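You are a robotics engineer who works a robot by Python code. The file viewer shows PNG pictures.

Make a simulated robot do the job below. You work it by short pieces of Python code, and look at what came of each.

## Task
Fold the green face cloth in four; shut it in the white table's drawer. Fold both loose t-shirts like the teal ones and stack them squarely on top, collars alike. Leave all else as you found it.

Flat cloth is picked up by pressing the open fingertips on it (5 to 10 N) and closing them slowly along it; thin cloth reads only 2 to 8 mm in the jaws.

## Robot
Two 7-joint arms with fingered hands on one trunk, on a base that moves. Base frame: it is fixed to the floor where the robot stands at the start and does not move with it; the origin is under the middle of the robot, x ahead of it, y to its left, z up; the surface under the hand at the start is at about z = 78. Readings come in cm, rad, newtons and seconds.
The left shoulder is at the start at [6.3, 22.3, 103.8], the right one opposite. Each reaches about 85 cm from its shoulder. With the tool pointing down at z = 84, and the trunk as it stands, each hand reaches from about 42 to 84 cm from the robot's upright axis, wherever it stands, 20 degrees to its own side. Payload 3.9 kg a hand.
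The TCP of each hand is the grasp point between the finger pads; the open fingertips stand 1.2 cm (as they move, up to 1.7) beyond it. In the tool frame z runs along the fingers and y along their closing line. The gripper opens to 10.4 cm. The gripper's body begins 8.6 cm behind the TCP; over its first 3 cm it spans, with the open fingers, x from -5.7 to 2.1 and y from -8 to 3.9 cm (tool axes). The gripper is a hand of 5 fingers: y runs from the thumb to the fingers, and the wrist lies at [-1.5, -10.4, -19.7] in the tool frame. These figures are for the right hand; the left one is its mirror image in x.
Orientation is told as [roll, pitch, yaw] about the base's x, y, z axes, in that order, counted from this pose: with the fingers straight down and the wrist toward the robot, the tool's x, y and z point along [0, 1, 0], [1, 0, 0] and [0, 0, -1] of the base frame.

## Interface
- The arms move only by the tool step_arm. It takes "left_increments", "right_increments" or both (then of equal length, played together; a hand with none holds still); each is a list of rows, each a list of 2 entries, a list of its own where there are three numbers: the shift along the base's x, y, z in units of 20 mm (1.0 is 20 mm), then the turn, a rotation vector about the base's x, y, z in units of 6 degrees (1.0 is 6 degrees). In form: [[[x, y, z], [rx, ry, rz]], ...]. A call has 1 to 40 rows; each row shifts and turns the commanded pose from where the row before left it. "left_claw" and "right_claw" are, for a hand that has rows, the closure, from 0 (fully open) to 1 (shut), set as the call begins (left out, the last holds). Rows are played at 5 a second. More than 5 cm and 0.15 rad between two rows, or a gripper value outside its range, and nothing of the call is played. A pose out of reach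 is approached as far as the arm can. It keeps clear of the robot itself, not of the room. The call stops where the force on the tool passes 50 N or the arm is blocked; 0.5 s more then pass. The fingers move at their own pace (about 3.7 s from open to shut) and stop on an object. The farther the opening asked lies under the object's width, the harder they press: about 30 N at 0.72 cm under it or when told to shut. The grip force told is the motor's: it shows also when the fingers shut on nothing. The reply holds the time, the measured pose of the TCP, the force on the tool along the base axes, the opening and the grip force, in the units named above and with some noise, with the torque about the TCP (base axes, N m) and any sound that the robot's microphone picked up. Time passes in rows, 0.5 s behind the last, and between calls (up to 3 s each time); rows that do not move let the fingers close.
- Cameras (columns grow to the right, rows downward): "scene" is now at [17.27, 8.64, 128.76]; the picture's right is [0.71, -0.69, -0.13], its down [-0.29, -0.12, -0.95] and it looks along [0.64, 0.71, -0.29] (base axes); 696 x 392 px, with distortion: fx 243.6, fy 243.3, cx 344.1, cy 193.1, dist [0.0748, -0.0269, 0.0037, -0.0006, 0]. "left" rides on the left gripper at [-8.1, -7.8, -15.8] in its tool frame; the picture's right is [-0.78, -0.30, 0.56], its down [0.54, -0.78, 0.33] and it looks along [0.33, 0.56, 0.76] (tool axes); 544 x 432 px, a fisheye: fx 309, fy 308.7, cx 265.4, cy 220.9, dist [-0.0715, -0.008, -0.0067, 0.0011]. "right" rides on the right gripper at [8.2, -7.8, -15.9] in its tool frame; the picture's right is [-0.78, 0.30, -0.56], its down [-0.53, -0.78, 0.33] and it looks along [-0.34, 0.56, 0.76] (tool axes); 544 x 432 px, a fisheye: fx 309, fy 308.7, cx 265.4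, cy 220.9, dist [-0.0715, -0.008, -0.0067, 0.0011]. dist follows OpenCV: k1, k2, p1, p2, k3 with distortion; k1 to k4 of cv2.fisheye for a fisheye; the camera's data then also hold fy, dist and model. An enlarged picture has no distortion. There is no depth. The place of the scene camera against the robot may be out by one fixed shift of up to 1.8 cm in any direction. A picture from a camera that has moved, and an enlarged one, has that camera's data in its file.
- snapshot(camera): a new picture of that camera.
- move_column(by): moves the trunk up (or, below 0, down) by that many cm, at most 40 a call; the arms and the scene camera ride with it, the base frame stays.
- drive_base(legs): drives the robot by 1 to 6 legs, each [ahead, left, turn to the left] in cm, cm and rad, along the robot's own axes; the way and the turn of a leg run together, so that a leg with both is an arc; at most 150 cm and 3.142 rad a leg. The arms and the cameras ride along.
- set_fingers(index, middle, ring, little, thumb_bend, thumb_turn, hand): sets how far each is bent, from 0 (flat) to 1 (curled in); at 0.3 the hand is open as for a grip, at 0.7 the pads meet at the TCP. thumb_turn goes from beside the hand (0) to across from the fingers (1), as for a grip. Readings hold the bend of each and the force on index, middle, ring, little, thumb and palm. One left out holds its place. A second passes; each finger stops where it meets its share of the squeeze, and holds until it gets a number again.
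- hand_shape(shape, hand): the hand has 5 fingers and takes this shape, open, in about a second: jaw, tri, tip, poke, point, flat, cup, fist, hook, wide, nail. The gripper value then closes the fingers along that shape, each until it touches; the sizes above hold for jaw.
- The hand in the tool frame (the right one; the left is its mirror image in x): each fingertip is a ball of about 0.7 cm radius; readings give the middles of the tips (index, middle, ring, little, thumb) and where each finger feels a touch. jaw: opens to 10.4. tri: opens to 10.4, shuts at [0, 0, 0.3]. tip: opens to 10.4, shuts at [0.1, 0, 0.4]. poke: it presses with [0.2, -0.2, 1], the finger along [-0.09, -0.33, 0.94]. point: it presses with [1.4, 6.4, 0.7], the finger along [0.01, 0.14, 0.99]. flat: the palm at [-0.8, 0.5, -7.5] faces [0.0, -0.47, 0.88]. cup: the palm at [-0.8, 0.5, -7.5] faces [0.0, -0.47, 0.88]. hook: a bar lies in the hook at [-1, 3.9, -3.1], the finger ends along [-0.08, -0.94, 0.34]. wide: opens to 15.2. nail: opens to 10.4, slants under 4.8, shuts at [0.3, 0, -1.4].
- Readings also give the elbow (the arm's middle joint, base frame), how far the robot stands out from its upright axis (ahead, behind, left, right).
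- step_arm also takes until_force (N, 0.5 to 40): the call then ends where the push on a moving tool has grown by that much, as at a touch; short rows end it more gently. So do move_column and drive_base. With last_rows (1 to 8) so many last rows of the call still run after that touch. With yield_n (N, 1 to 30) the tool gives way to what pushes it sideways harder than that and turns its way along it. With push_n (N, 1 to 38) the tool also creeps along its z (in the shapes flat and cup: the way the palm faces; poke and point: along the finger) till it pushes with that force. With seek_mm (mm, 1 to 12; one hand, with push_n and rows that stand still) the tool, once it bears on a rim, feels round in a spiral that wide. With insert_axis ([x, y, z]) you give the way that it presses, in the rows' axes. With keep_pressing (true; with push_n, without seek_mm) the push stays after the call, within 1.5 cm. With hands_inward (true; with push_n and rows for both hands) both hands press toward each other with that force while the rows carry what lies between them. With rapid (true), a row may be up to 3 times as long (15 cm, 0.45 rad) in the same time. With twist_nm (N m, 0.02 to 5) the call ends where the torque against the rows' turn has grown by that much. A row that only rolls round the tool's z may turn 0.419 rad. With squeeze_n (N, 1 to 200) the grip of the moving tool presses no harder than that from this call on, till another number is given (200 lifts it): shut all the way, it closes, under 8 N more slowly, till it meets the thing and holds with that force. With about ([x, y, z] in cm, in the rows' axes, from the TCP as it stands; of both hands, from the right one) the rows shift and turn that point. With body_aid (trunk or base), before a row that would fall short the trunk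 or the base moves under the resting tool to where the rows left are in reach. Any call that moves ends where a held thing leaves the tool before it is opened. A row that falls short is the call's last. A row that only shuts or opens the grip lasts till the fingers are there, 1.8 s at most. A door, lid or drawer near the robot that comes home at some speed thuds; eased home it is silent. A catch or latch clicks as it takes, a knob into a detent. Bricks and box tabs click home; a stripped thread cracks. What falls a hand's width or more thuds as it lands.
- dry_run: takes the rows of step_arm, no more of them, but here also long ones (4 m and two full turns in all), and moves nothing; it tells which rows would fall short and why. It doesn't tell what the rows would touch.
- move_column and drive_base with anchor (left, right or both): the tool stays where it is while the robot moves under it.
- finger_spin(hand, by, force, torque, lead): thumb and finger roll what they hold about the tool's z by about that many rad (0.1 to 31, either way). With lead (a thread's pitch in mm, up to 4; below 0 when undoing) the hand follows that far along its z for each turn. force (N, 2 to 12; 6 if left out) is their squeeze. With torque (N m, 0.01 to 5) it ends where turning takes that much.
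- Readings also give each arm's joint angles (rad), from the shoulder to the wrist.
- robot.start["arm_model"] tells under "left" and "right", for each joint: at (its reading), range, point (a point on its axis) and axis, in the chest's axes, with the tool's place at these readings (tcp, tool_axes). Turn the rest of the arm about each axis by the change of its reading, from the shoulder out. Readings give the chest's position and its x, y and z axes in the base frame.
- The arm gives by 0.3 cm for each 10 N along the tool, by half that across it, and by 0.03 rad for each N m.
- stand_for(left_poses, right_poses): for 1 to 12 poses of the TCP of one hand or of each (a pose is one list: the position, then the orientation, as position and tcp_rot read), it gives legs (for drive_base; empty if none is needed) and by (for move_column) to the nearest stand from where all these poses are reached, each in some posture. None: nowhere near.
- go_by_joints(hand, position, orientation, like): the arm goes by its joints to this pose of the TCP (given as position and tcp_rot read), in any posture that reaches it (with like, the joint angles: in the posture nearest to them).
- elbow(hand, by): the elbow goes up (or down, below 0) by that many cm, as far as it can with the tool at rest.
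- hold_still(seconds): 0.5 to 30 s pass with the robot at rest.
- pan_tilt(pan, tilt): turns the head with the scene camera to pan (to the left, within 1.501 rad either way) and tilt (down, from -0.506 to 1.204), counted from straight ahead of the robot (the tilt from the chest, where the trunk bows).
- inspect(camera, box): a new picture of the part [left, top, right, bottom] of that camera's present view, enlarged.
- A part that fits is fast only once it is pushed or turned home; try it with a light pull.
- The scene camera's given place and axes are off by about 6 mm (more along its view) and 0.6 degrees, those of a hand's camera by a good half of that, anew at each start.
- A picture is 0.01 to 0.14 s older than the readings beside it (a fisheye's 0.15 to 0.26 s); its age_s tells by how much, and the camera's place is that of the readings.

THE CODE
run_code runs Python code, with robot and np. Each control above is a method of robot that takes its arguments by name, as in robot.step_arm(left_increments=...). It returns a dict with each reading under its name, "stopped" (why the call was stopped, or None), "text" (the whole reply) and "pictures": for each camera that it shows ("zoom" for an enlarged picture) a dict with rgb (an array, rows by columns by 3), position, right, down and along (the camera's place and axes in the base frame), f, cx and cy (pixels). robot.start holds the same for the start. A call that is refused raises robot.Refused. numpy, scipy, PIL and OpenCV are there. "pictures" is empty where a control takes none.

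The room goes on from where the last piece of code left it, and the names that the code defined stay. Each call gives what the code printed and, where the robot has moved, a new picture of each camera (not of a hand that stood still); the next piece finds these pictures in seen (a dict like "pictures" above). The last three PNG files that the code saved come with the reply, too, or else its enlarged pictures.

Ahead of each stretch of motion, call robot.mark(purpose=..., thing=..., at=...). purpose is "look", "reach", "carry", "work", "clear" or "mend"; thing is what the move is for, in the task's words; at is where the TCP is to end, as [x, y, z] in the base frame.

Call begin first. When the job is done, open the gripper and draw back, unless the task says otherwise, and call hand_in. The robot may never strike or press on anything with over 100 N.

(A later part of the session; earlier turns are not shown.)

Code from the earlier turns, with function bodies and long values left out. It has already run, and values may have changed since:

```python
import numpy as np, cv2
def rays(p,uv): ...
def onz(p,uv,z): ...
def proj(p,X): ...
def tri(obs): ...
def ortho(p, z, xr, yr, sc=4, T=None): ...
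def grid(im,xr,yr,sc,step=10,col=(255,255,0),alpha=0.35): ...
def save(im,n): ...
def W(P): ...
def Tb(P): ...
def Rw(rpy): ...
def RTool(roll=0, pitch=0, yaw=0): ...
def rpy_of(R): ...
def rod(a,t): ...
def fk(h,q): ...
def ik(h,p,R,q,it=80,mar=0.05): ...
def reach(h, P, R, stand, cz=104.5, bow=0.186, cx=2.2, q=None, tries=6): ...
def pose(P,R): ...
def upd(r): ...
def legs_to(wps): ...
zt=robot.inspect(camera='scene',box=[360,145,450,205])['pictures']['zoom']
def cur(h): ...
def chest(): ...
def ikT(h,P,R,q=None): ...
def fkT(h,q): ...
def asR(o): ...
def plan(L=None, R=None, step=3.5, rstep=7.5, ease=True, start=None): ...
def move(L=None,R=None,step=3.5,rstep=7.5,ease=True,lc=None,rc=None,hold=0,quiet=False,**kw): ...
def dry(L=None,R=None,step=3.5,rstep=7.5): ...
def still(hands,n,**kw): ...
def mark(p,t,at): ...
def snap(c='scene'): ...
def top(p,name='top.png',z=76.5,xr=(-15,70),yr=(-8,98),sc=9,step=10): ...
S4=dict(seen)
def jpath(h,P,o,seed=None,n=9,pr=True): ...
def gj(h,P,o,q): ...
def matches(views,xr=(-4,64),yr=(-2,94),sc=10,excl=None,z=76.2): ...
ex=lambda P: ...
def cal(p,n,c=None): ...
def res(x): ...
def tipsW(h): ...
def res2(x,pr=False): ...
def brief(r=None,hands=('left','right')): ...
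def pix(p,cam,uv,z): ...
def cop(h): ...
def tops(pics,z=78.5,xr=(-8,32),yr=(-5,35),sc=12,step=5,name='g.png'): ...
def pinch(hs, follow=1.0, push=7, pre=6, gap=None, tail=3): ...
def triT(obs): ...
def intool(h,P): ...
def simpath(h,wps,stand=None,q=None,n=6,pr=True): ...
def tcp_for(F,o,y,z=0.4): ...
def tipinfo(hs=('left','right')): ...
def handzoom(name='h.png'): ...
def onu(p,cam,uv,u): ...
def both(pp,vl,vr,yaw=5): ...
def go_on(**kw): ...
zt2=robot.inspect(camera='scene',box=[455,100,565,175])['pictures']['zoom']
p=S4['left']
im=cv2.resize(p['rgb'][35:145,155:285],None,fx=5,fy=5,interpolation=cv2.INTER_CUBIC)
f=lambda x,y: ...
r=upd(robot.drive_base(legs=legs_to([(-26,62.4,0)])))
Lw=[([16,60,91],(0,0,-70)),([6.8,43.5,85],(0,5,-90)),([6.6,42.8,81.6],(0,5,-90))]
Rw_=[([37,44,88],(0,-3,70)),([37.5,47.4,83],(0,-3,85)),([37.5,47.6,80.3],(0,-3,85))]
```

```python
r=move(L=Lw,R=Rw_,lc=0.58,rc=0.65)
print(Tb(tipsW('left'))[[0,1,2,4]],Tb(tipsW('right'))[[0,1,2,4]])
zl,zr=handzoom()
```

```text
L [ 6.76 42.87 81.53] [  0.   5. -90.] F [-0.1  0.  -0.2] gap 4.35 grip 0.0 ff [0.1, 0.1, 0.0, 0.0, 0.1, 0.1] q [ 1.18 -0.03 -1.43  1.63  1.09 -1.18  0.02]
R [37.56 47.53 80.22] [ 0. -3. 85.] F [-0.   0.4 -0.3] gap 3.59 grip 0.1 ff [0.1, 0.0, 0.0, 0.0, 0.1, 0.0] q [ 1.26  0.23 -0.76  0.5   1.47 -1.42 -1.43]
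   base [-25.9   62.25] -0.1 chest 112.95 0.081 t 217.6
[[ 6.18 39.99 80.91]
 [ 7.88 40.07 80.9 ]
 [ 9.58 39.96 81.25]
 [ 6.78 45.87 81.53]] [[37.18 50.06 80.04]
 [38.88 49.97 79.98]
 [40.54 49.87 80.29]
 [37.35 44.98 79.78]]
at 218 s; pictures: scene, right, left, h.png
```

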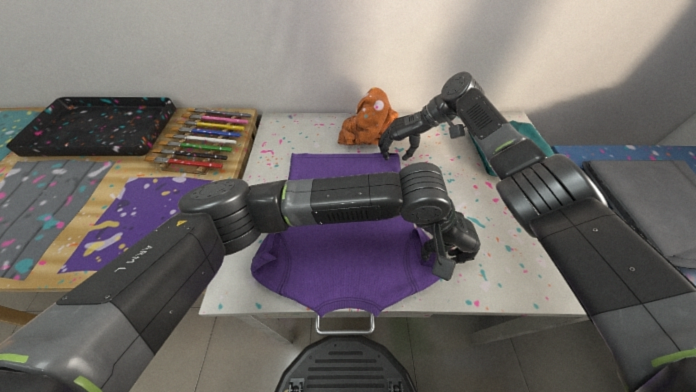

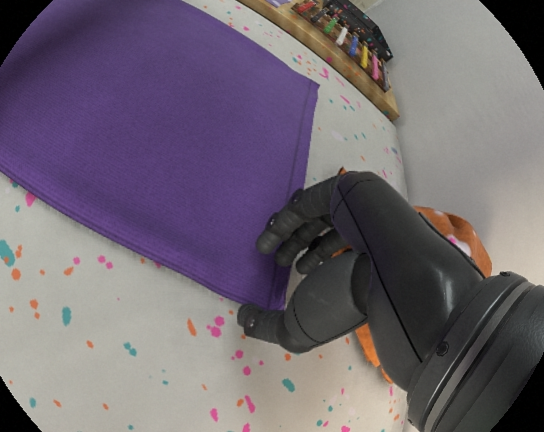

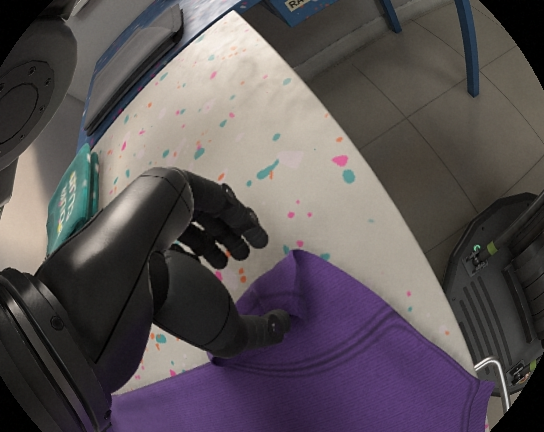

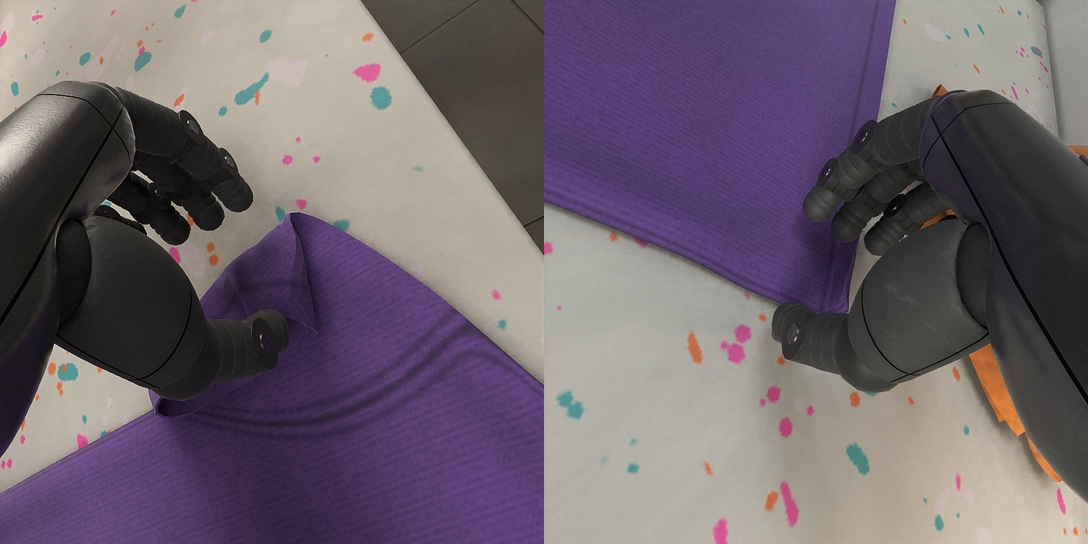

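```python
r=move(L=[([6.6,43.2,79.9],None)],R=[([37.1,47.7,79.6],None)],step=0.9,ease=False,quiet=True)
r=pinch(['left','right'],follow={'left':-0.9,'right':0.9},push=7,pre=5)
zl,zr=handzoom()
```

```text
pressed [('left', array([ 6.51, 43.1 , 79.28]), array([-0.74,  3.28, -8.36])), ('right', array([37.12, 47.82, 79.33]), array([ 0.66, -3.56, -7.63]))]
left_mean force [0.39, -1.26, 6.99]
left_touch [[-1.01, 0.87, 1.13], None, None, None, None]
right_mean force [-0.26, -0.78, 7.36]
right_touch [None, None, None, None, [0.27, -1.31, 1.36]]
L [ 6.55 44.84 79.16] [  0.   5. -90.] F [-0.2  0.8  6.5] gap 0.0 grip 29.9 ff [0.7, 0.1, 0.0, 0.1, 0.1, 0.0] q [ 1.14  0.03 -1.46  1.67  1.06 -1.14  0.  ]
R [37.25 49.29 79.35] [-0. -3. 85.] F [0.  0.1 6.2] gap 0.0 grip 29.9 ff [0.0, 0.1, 0.0, 0.0, 0.7, 0.0] q [ 1.24  0.21 -0.76  0.52  1.45 -1.39 -1.41]
   base [-25.91  62.26] -0.1 chest 112.95 0.079 t 222.7
left tips [[-0.62, 0.48, 0.45], [1.21, 0.19, 0.53], [0.09, -0.95, 0.4]] thumb-idx/mid [1.6 1.6]
right tips [[0.66, 0.37, 0.41], [-1.19, 0.0, 0.43], [-0.03, -0.8, 0.42]] thumb-idx/mid [1.36 1.41]
at 223 s; pictures: scene, right, left, h.png
```

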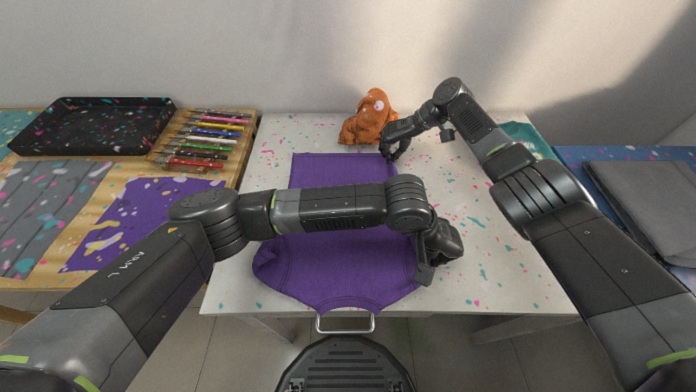

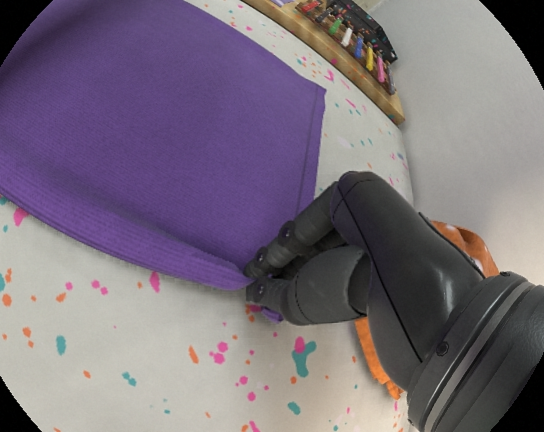

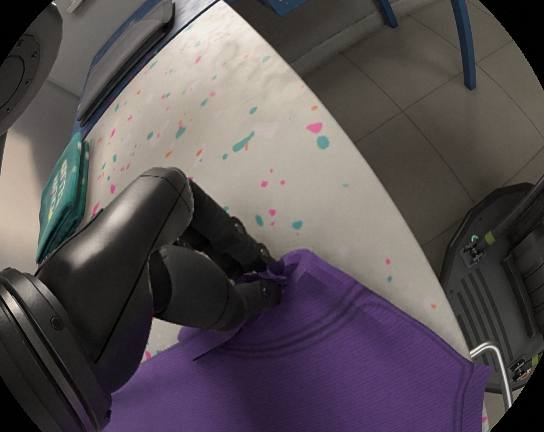

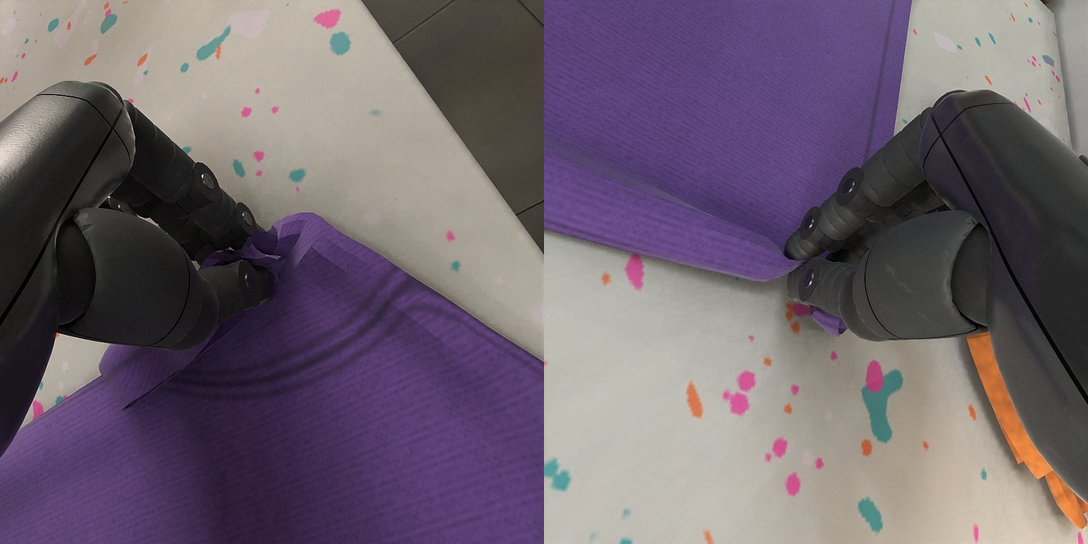

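```python
Lw=[([6.7,46.2,83],(0,0,-90)),([6.9,53,86.5],(0,-15,-90)),([6.9,59,85],(0,-30,-90)),([6.9,61.8,82],(0,-35,-90))]
Rw_=[([37.1,50,81.8],(0,0,85)),([37,53.2,84],(0,10,85)),([37,56.2,83.3],(0,20,85)),([37,57.6,81.3],(0,25,85))]
d=dry(L=Lw,R=Rw_,step=1.7,rstep=5)
mark('work','purple t-shirt',[37,57.6,81.3])
if 'every row' in d['text']: r=move(L=Lw,R=Rw_,step=1.7,rstep=5)
zs=robot.inspect(camera='scene',box=[230,120,470,330])['pictures']['zoom']
```

```text
14 rows: right hand would fall short: row 13 (row 13: joint 4 at its end (1 is at the shoulder); short by 0.6 cm and 0.017 rad; the last pose is in reach with the trunk moved by -15.0 cm; with body_aid the robot looks for a place from which the rows are in reach)
left fingertips at the last pose, as now bent (base frame): [[86.6, 88.4, 81.5], [88.4, 89.1, 81.5], [89.9, 89.9, 81.6], [91.3, 90.7, 82.8], [87.1, 89.8, 80.8]]
right fingertips at the last pose, as now bent (base frame): [[116.8, 91.2, 80.5], [118.7, 91.3, 80.5], [120.3, 91.6, 80.9], [121.7, 92.5, 81.9], [117.6, 90.4, 80.9]]
at 223 s; pictures: scene, 283_zoom.png
```

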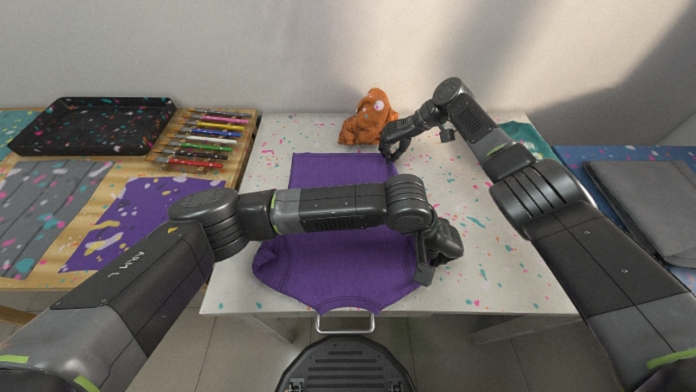

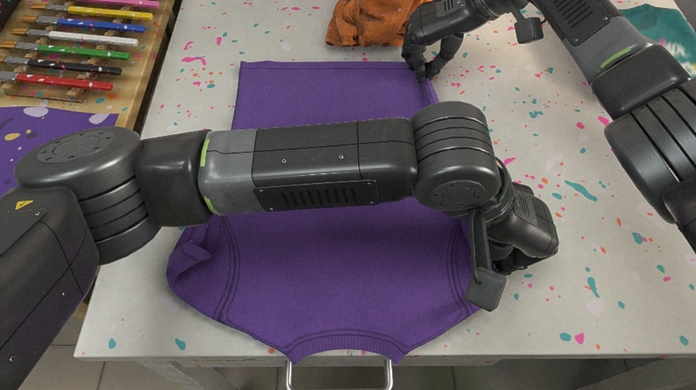

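```python
Rw_=[([37.1,50,81.8],(-2,0,85)),([37,53.2,84],(-7,10,85)),([37,56.2,83.3],(-12,20,85)),([37,57.6,81.3],(-14,25,85))]
d=dry(L=Lw,R=Rw_,step=1.7,rstep=5)
if 'every row' in d['text']: r=move(L=Lw,R=Rw_,step=1.7,rstep=5)
zs=robot.inspect(camera='scene',box=[230,120,470,330])['pictures']['zoom']
```

```text
14 rows: every row is in reach
left fingertips at the last pose, as now bent (base frame): [[86.6, 88.4, 81.5], [88.4, 89.1, 81.5], [89.9, 89.9, 81.6], [91.3, 90.7, 82.8], [87.1, 89.8, 80.8]]
right fingertips at the last pose, as now bent (base frame): [[116.9, 91.1, 80.3], [118.8, 91.4, 80.8], [120.2, 91.9, 81.5], [121.2, 92.9, 82.8], [117.7, 90.4, 80.9]]
L [ 6.85 61.81 81.66] [ -0. -35. -90.] F [ 0.2 -0.1 -0.2] gap 0.0 grip 30.1 ff [0.1, 0.1, 0.0, 0.0, 0.0, 0.1] q [ 0.64  0.79 -1.06  2.01  1.86 -0.62 -1.07]
R [36.95 57.52 80.88] [-14.  25.  85.] F [0.7 1.3 0.4] gap 0.0 grip 29.8 ff [0.0, 0.1, 0.0, 0.0, 0.0, 0.0] q [ 1.28  0.07 -1.07  0.84  1.01 -1.36 -0.96]
   base [-25.9   62.25] -0.1 chest 112.95 0.08 t 226.9
at 227 s; pictures: scene, right, left, 287_zoom.png
```

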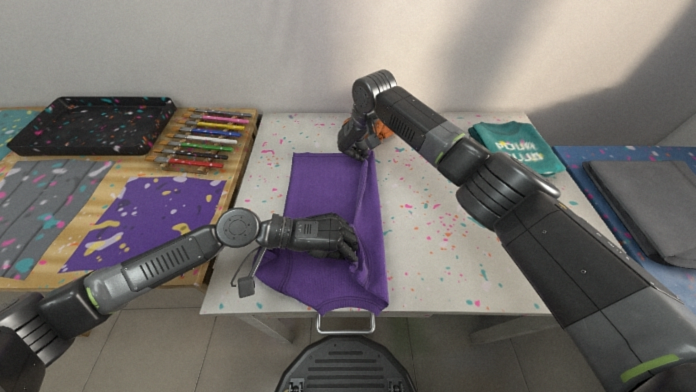

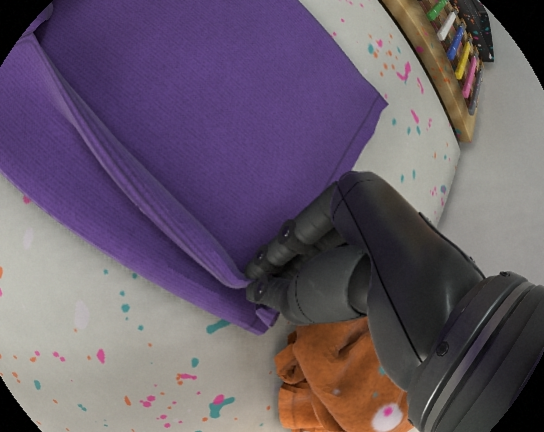

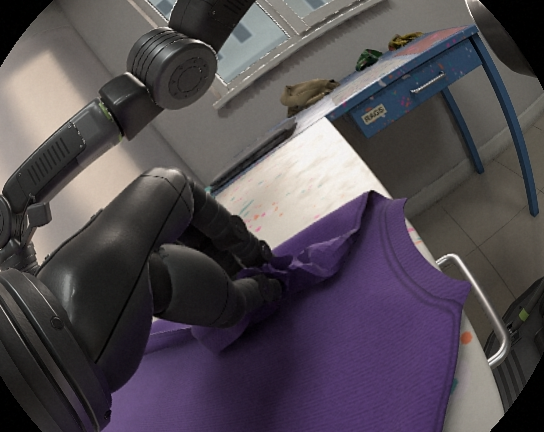

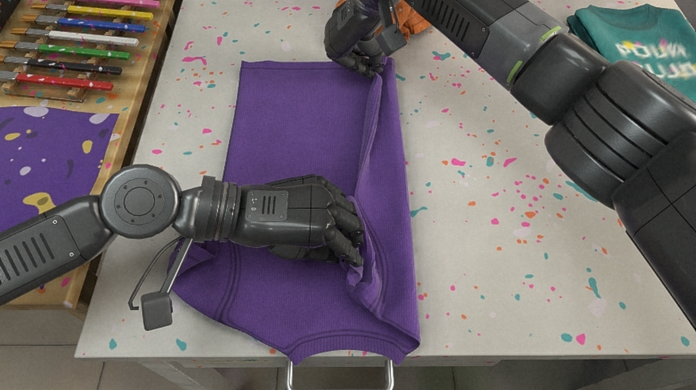

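```python
tops([('scene',zs)],z=78.7,xr=(-10,50),yr=(43,88),sc=14,step=5)
```

```text
at 227 s; pictures: g.png
```

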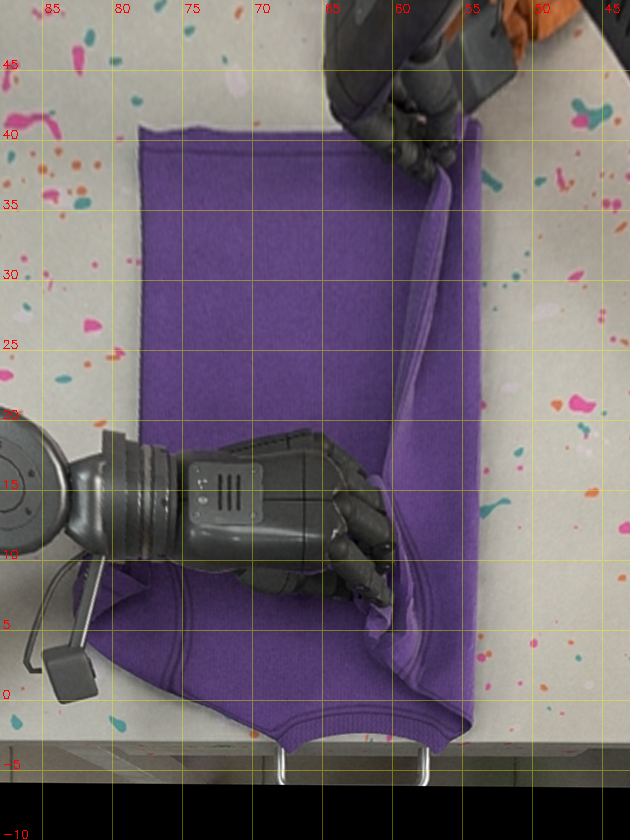

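```python
mark('clear','purple t-shirt',[37,63,80.4])
r=move(L=[([6.9,62.8,81.7],(0,-28,-90))],R=[([37,58.5,80.9],(-14,22,85))],step=0.25,ease=False,lc=0.8,rc=0.8,quiet=True)
Lw=[([7,66,81.1],(0,-5,-90)),([7,69.5,81.2],(0,0,-90)),([12,75,88],(0,0,-80))]
Rw_=[([37,61,80.3],(-10,10,85)),([37,63.3,80.4],(-10,5,85)),([33,60,88],(-5,0,80))]
d=dry(L=Lw,R=Rw_,step=2)
r=go_on(L=Lw,R=Rw_,step=2)
zs=robot.inspect(camera='scene',box=[230,120,470,330])['pictures']['zoom']
```

```text
11 rows: every row is in reach
left fingertips at the last pose, as now bent (base frame): [[89.5, 101.4, 87.6], [91.1, 101.9, 87.6], [92.7, 102.5, 88.0], [94.2, 102.9, 89.2], [88.7, 104.9, 87.6]]
right fingertips at the last pose, as now bent (base frame): [[112.5, 94.6, 87.6], [114.2, 94.7, 87.7], [115.8, 94.8, 88.3], [117.1, 95.0, 89.6], [113.2, 91.0, 87.7]]
L [11.96 75.   88.01] [ -0.   0. -80.] F [-0.3  0.2 -0.4] gap 1.89 grip 0.0 ff [0.1, 0.0, 0.1, 0.0, 0.1, 0.0] q [ 1.16  0.98 -1.15  2.12  1.56 -1.1  -0.36]
R [32.95 60.01 87.96] [-5. -0. 80.] F [ 0.2  0.6 -0.2] gap 2.08 grip 0.0 ff [0.0, 0.0, 0.0, 0.0, 0.0, 0.0] q [ 1.18  0.25 -0.84  1.2   1.27 -1.35 -0.75]
   base [-25.9   62.25] -0.1 chest 112.93 0.08 t 230.8
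at 231 s; pictures: scene, right, left, 292_zoom.png
```

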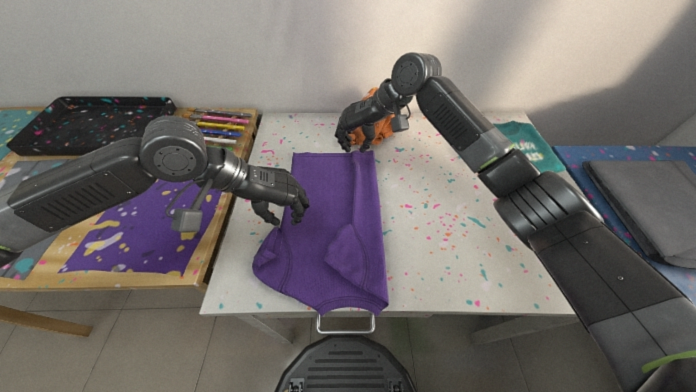

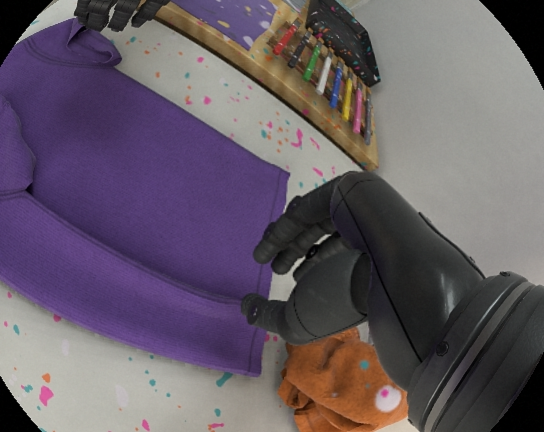

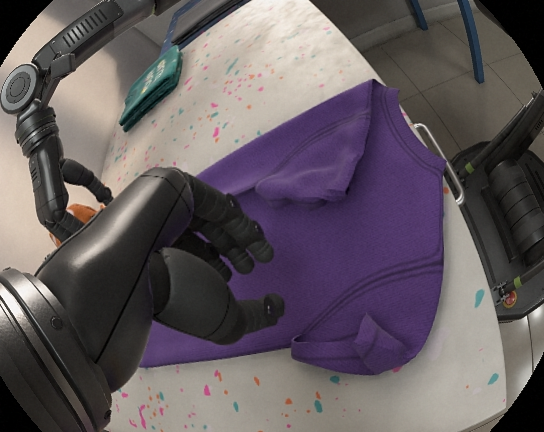

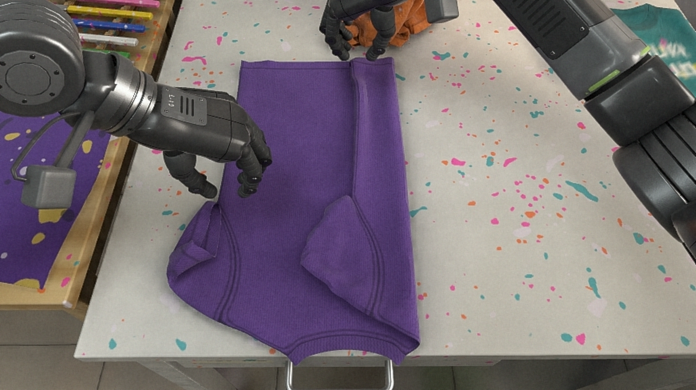

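```python
print(pix(seen['left'],'left',[[378,374],[400,368],[350,371]],79),pix(zs,'scene',[[168,275],[170,262],[241,62],[236,100]],78.9))
Lw=[([24,82,89],(0,-2,-82)),([35,79,86],(0,-3,-85)),([37.1,76.6,82.5],(0,-3,-85)),([37.1,76.5,79.8],(0,-3,-85))]
Rw_=[([22,54,90],(0,0,82)),([8,62,90],(0,3,88)),([6.6,79.5,85.5],(0,5,90)),([6.6,80.9,81.4],(0,5,90))]
d=dry(L=Lw,R=Rw_)
mark('reach','purple t-shirt',[6.6,80.9,81.4])
if 'every row' in d['text']: r=move(L=Lw,R=Rw_,lc=0.65,rc=0.58)
print(Tb(tipsW('left'))[[0,1,2,4]],Tb(tipsW('right'))[[0,1,2,4]])
zl,zr=handzoom()
```

```text
[[ 8.3  83.16 79.  ]
 [ 6.42 83.21 79.  ]
 [10.59 82.27 79.  ]] [[ 5.72 82.42 78.9 ]
 [ 7.27 82.52 78.9 ]
 [40.34 78.04 78.9 ]
 [32.31 77.86 78.9 ]]
17 rows: every row is in reach
left fingertips at the last pose, as now bent (base frame): [[113.6, 108.1, 79.5], [115.3, 108.5, 79.5], [116.9, 109.0, 79.9], [118.4, 109.3, 81.1], [113.2, 111.7, 79.3]]
right fingertips at the last pose, as now bent (base frame): [[82.0, 109.3, 80.9], [83.6, 109.8, 80.9], [85.3, 110.2, 81.3], [86.6, 110.7, 82.5], [83.3, 106.0, 81.3]]
L [37.16 76.5  79.73] [  0.  -3. -85.] F [-0.2  0.  -0.4] gap 3.17 grip 0.1 ff [0.0, 0.0, 0.0, 0.1, 0.0, 0.0] q [ 1.29  0.3  -1.09  0.58  1.77 -1.31 -1.4 ]
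R [ 6.62 80.95 81.46] [ 0.  5. 90.] F [ 0.5  0.2 -0.5] gap 4.14 grip 0.1 ff [0.0, 0.0, 0.0, 0.0, 0.0, 0.0] q [ 1.07 -0.03 -1.32  1.66  1.02 -1.28 -0.04]
   base [-25.9   62.25] -0.1 chest 113.0 0.08 t 235.0
[[36.84 73.9  79.45]
 [38.47 74.05 79.46]
 [40.19 74.16 79.98]
 [36.98 78.92 79.18]] [[ 6.03 83.85 80.91]
 [ 7.7  83.78 80.76]
 [ 9.45 83.87 81.17]
 [ 6.62 77.91 81.48]]
at 235 s; pictures: scene, right, left, h.png
```

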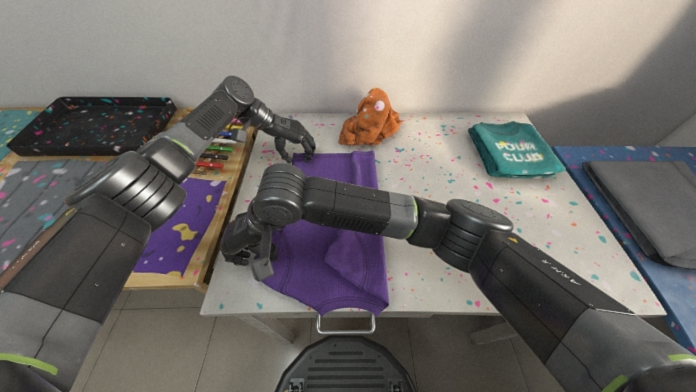

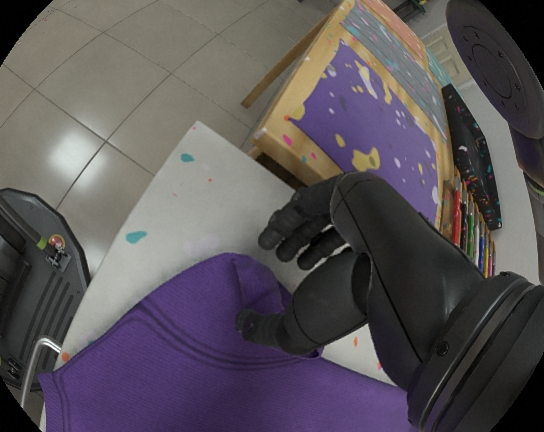

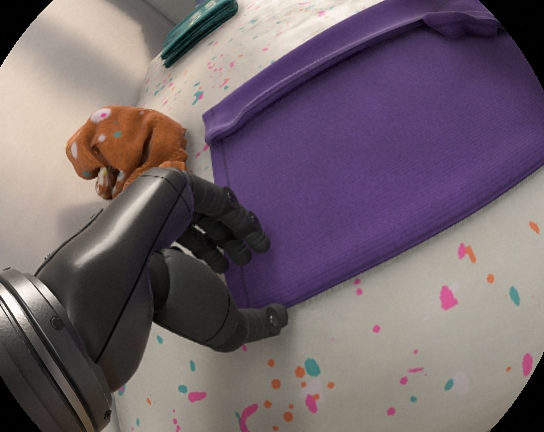

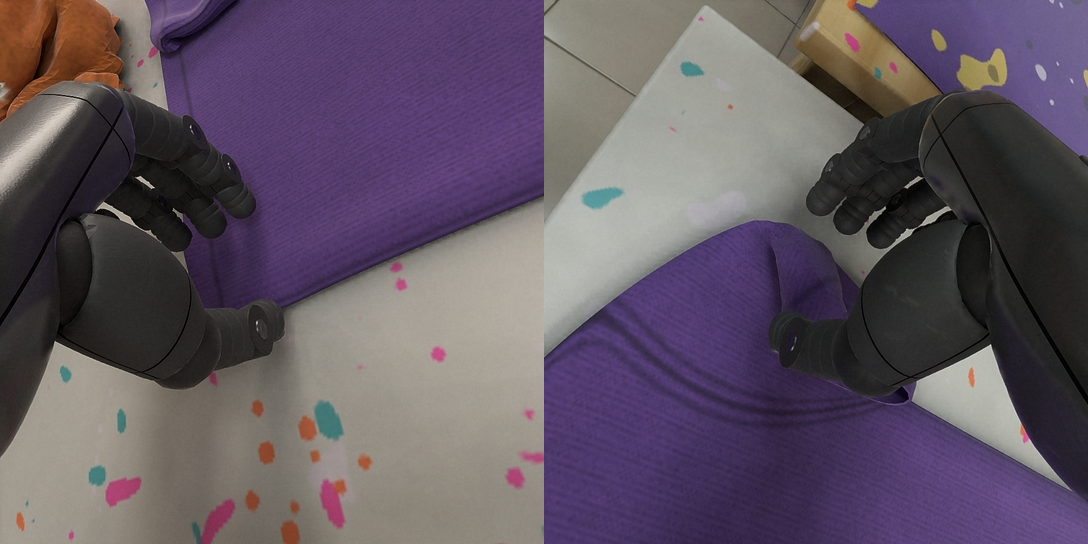

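```python
r=move(L=[([37.1,76.6,79.5],(0,-2,-85))],R=[([6.6,81.0,79.8],(0,3.5,90))],step=0.9,ease=False,quiet=True)
r=pinch(['left','right'],follow={'left':0.9,'right':-0.9},push=7,pre=5)
zl,zr=handzoom()
```

```text
pressed [('left', array([37.16, 76.53, 79.17]), array([ 0.11, -1.45, -6.54])), ('right', array([ 6.61, 81.06, 79.34]), array([ 1.34,  2.63, -7.8 ]))]
left_mean force [-0.77, 1.57, 6.92]
left_touch [None, None, None, None, [-0.27, -1.48, 1.28]]
right_mean force [-0.5, 1.86, 7.76]
right_touch [[0.96, 0.82, 1.33], [-0.82, 0.2, 1.35], None, None, None]
L [37.26 75.16 79.25] [ -0.  -2. -85.] F [0.3 1.5 5.2] gap 0.0 grip 30.5 ff [0.0, 0.0, 0.0, 0.0, 2.3, 0.1] q [ 1.3   0.26 -1.09  0.53  1.75 -1.3  -1.4 ]
R [ 6.55 79.44 79.31] [-0.  3. 90.] F [-0.6  0.1  7.6] gap 0.0 grip 29.8 ff [1.9, 1.9, 0.1, 0.0, 0.0, 0.1] q [ 1.02  0.04 -1.33  1.7   0.99 -1.22 -0.08]
   base [-25.9   62.25] -0.1 chest 113.01 0.079 t 240.0
left tips [[-0.73, 0.23, 0.42], [1.0, 0.19, 0.39], [0.04, -0.99, 0.45]] thumb-idx/mid [1.44 1.52]
right tips [[0.64, 0.64, 0.54], [-1.13, 0.3, 0.53], [0.0, -0.78, 0.39]] thumb-idx/mid [1.56 1.57]
at 240 s; pictures: scene, right, left, h.png
```

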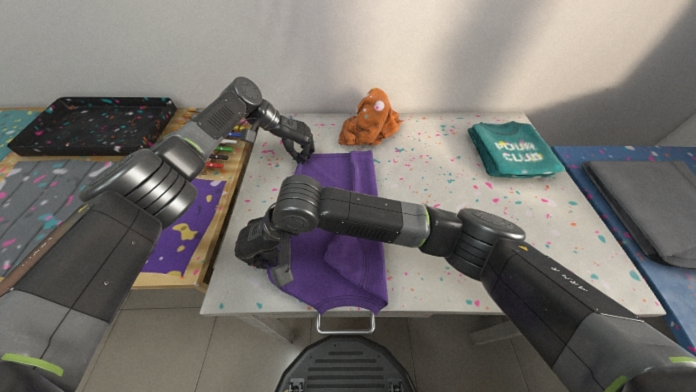

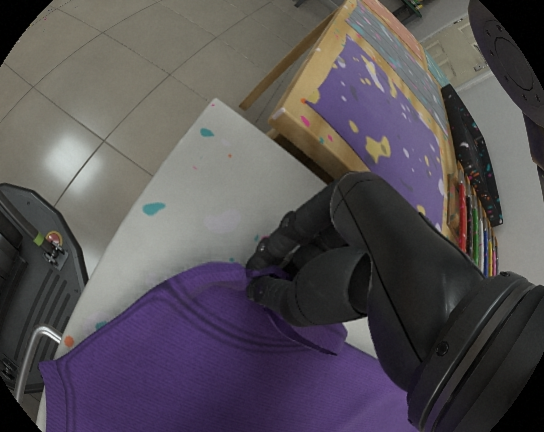

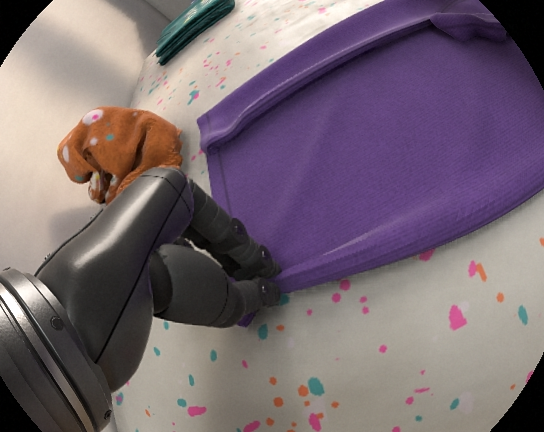

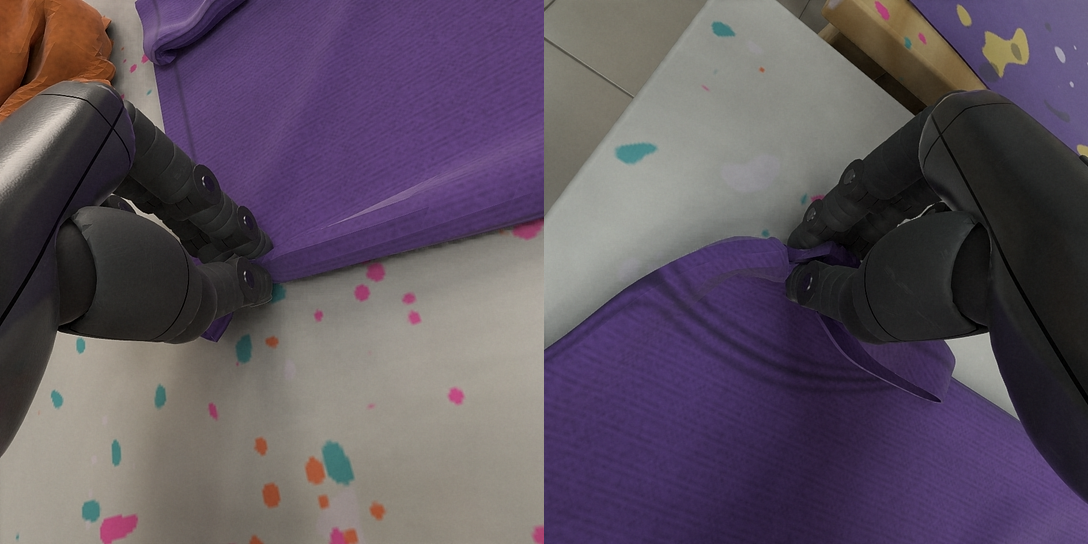

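```python
Rw_=[([6.7,78.0,83],(0,0,90)),([6.9,71.2,86.7],(0,-15,90)),([6.9,65.2,85.5],(0,-30,90)),([6.9,62.7,82.9],(0,-35,90))]
Lw=[([37.1,74.4,81.8],(2,0,-85)),([37,71.2,84],(7,10,-85)),([37,68.2,83.3],(12,20,-85)),([37,66.8,81.3],(14,25,-85))]
d=dry(L=Lw,R=Rw_,step=1.7,rstep=5)
mark('work','purple t-shirt',[6.9,62.7,82.9])
if 'every row' in d['text']: r=move(L=Lw,R=Rw_,step=1.7,rstep=5)
zs=robot.inspect(camera='scene',box=[230,120,470,330])['pictures']['zoom']
tops([('scene',zs)],z=78.7,xr=(-10,50),yr=(43,88),sc=14,step=5)
```

```text
14 rows: every row is in reach
left fingertips at the last pose, as now bent (base frame): [[115.0, 100.2, 80.4], [116.6, 100.6, 80.8], [118.2, 100.9, 81.6], [119.6, 100.4, 82.9], [115.3, 101.4, 81.0]]
right fingertips at the last pose, as now bent (base frame): [[86.3, 90.6, 82.5], [88.3, 90.6, 82.2], [89.8, 90.5, 82.4], [91.3, 90.3, 83.6], [87.2, 89.5, 81.9]]
L [36.97 66.78 80.97] [ 14.  25. -85.] F [-0.1 -0.2 -0.4] gap 0.0 grip 29.9 ff [0.1, 0.0, 0.0, 0.1, 0.0, 0.1] q [ 1.4   0.11 -1.38  0.84  1.29 -1.23 -0.9 ]
R [ 6.96 62.53 82.5 ] [ -0. -35.  90.] F [-0.2  0.1 -1.2] gap 0.0 grip 29.9 ff [0.1, 0.0, 0.0, 0.0, 0.0, 0.0] q [ 0.54  0.75 -0.89  2.02  1.76 -0.74 -1.01]
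   base [-25.9   62.25] -0.1 chest 113.0 0.079 t 244.3
at 244 s; pictures: scene, right, left, g.png
```

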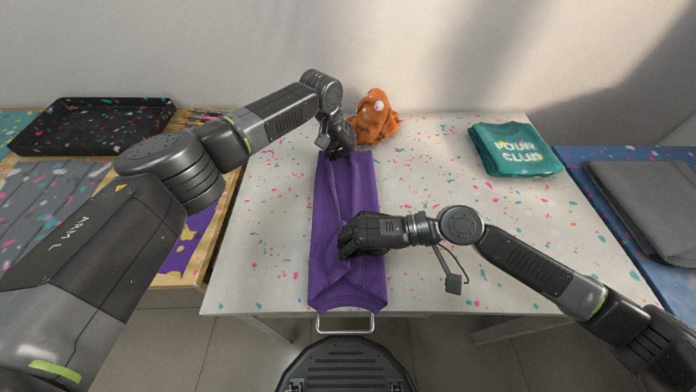

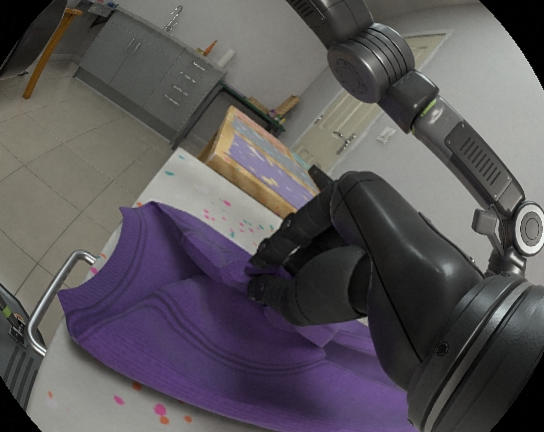

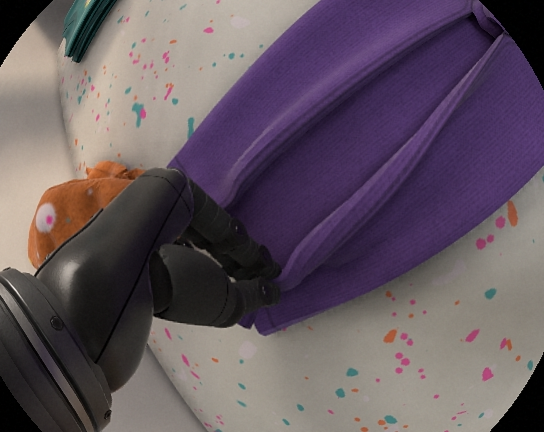

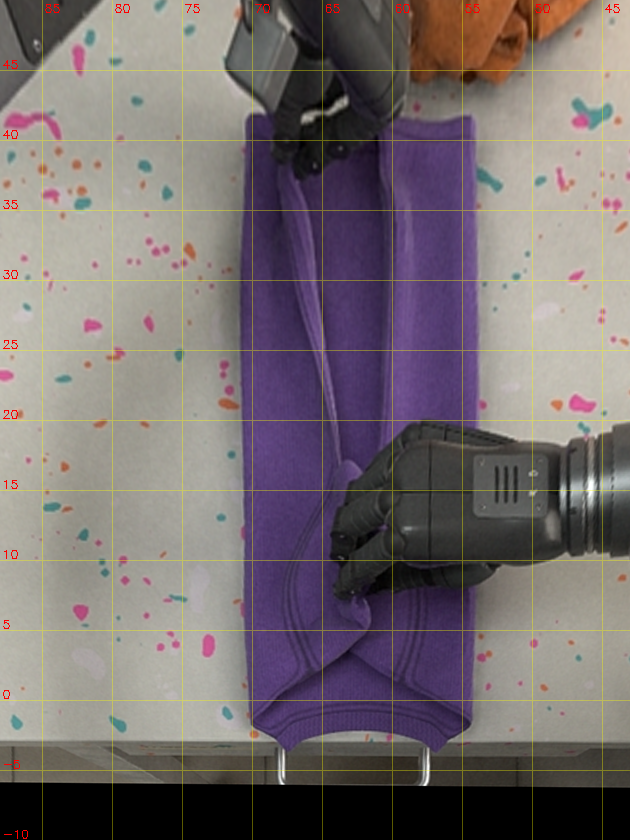

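```python
mark('clear','purple t-shirt',[30,55,90])
r=move(R=[([6.9,61.7,82.6],(0,-28,90))],L=[([37,65.9,80.9],(14,20,-85))],step=0.25,ease=False,lc=0.8,rc=0.8,quiet=True)
Rw_=[([7,58.7,82.1],(0,-5,90)),([7,55.5,82.0],(0,3,90)),([13,51,88],(0,0,70)),([25,48,89],(0,0,40))]
Lw=[([37,63.6,80.7],(8,0,-85)),([37,61.6,80.8],(5,-12,-85)),([36,64,87],(0,-5,-70)),([33,74,89],(0,0,-40))]
d=dry(L=Lw,R=Rw_,step=2.2)
r=go_on(L=Lw,R=Rw_,step=2.2)
zs=robot.inspect(camera='scene',box=[230,120,470,330])['pictures']['zoom']
tops([('scene',zs),('right',snap('right')),('left',snap('left'))],z=79.2,xr=(-10,50),yr=(46,78),sc=14,step=5)
```

```text
16 rows: every row is in reach
left fingertips at the last pose, as now bent (base frame): [[111.5, 105.2, 88.6], [112.3, 106.7, 88.7], [113.0, 108.1, 89.0], [113.9, 109.3, 90.2], [108.5, 107.4, 88.7]]
right fingertips at the last pose, as now bent (base frame): [[108.4, 81.3, 88.6], [109.8, 80.2, 88.6], [111.1, 79.2, 89.0], [112.3, 78.5, 90.2], [106.6, 78.0, 88.7]]
L [32.98 74.   88.92] [  0.  -0. -40.] F [ 0.1 -0.  -0.3] gap 1.99 grip 0.1 ff [0.0, 0.0, 0.0, 0.0, 0.0, 0.0] q [ 1.35  0.64 -1.24  1.52  1.23 -1.06  0.14]
R [24.96 47.98 89.03] [ 0.  0. 40.] F [ 0.   0.6 -0.2] gap 2.21 grip 0.0 ff [0.0, 0.0, 0.1, 0.0, 0.0, 0.0] q [ 1.08  0.78 -0.93  1.87  1.1  -1.25  0.22]
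   base [-25.9   62.25] -0.1 chest 112.92 0.081 t 250.1
at 250 s; pictures: scene, right, left, g.png
```

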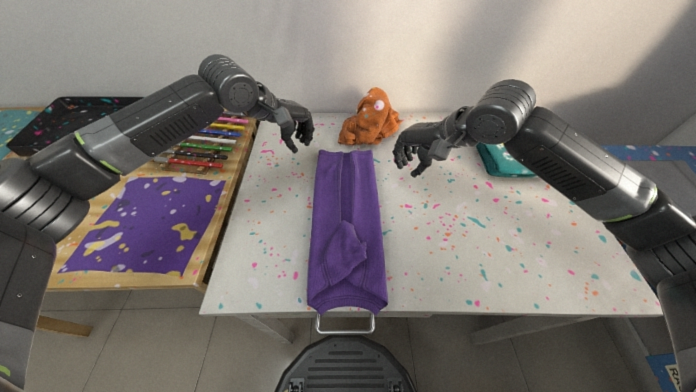

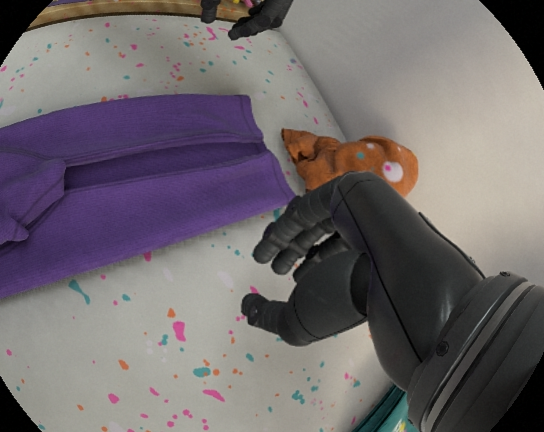

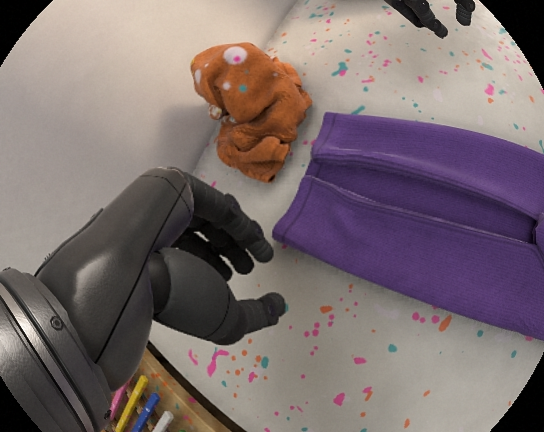

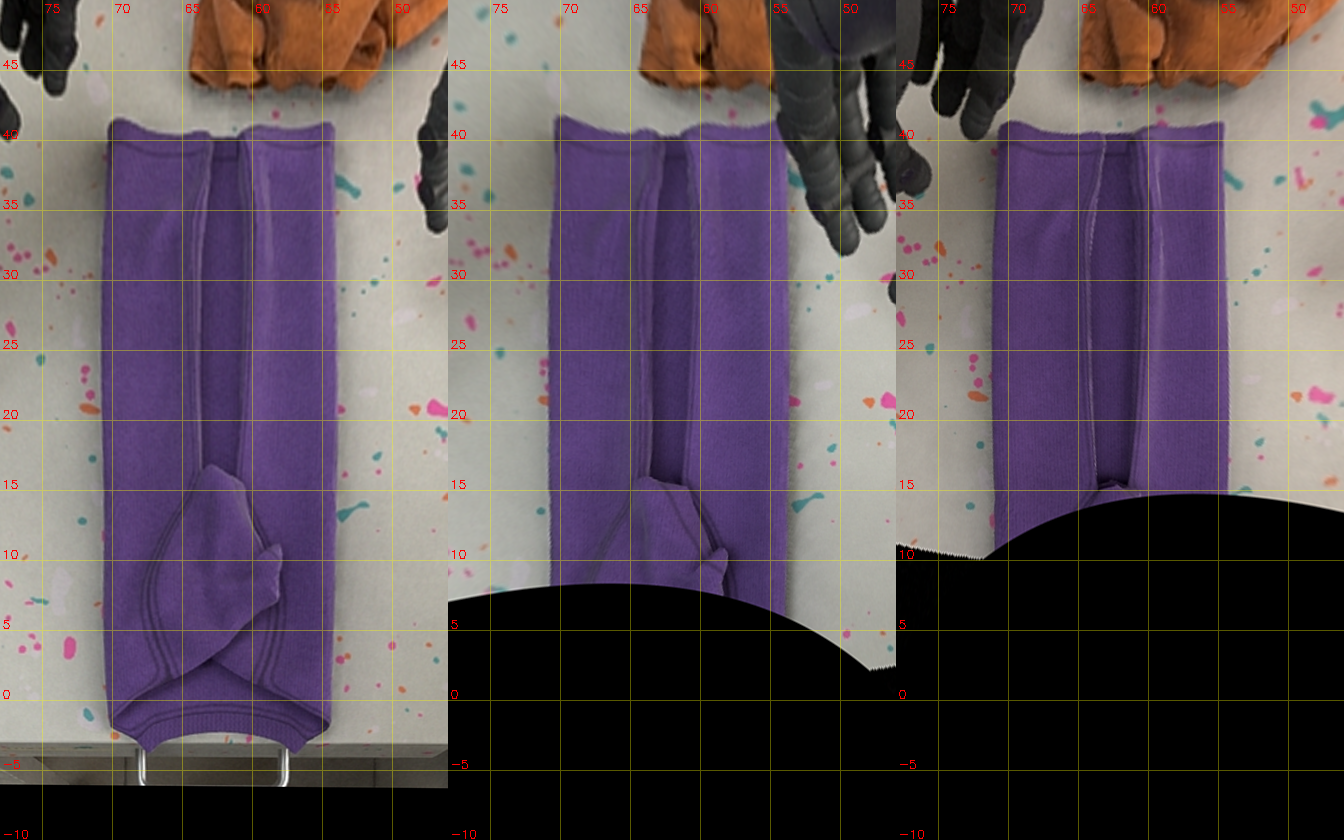

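```python
Lw=[([38.5,68.6,85],(0,5,-36)),([39.3,67.8,80.4],(0,5,-36))]
Rw_=[([38.5,55.9,85],(0,5,36)),([39.3,56.8,80.4],(0,5,36))]
d=dry(L=Lw,R=Rw_,step=2.6)
mark('reach','purple t-shirt',[39.3,56.8,80.4])
if 'every row' in d['text']: r=move(L=Lw,R=Rw_,step=2.6,lc=0.60,rc=0.60)
print(Tb(tipsW('left'))[[0,1,2,4]],Tb(tipsW('right'))[[0,1,2,4]])
zl,zr=handzoom()
```

```text
10 rows: every row is in reach
left fingertips at the last pose, as now bent (base frame): [[119.0, 100.5, 79.9], [119.7, 102.1, 80.0], [120.4, 103.5, 80.3], [121.3, 104.8, 81.5], [116.0, 102.5, 80.3]]
right fingertips at the last pose, as now bent (base frame): [[120.7, 92.8, 79.8], [122.0, 91.7, 79.8], [123.3, 90.6, 80.2], [124.5, 89.9, 81.4], [118.8, 89.7, 80.2]]
L [39.32 67.81 80.44] [  0.   5. -36.] F [-0.2  0.1 -0.2] gap 3.89 grip 0.0 ff [0.1, 0.1, 0.0, 0.0, 0.0, 0.0] q [ 1.32  0.27 -1.29  0.97  1.17 -0.98  0.05]
R [39.37 56.81 80.29] [-0.  5. 36.] F [ 0.1  0.6 -0.2] gap 4.12 grip 0.0 ff [0.1, 0.0, 0.0, 0.0, 0.0, 0.0] q [ 1.22  0.22 -1.07  0.96  1.01 -1.07 -0.02]
   base [-25.9   62.25] -0.1 chest 112.97 0.081 t 252.5
[[41.12 65.75 79.81]
 [42.18 67.03 79.83]
 [43.23 68.33 80.12]
 [37.07 69.42 80.4 ]] [[41.28 58.96 79.67]
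 [42.18 57.58 79.71]
 [43.22 56.14 80.07]
 [37.06 55.09 80.23]]
at 253 s; pictures: scene, right, left, h.png
```

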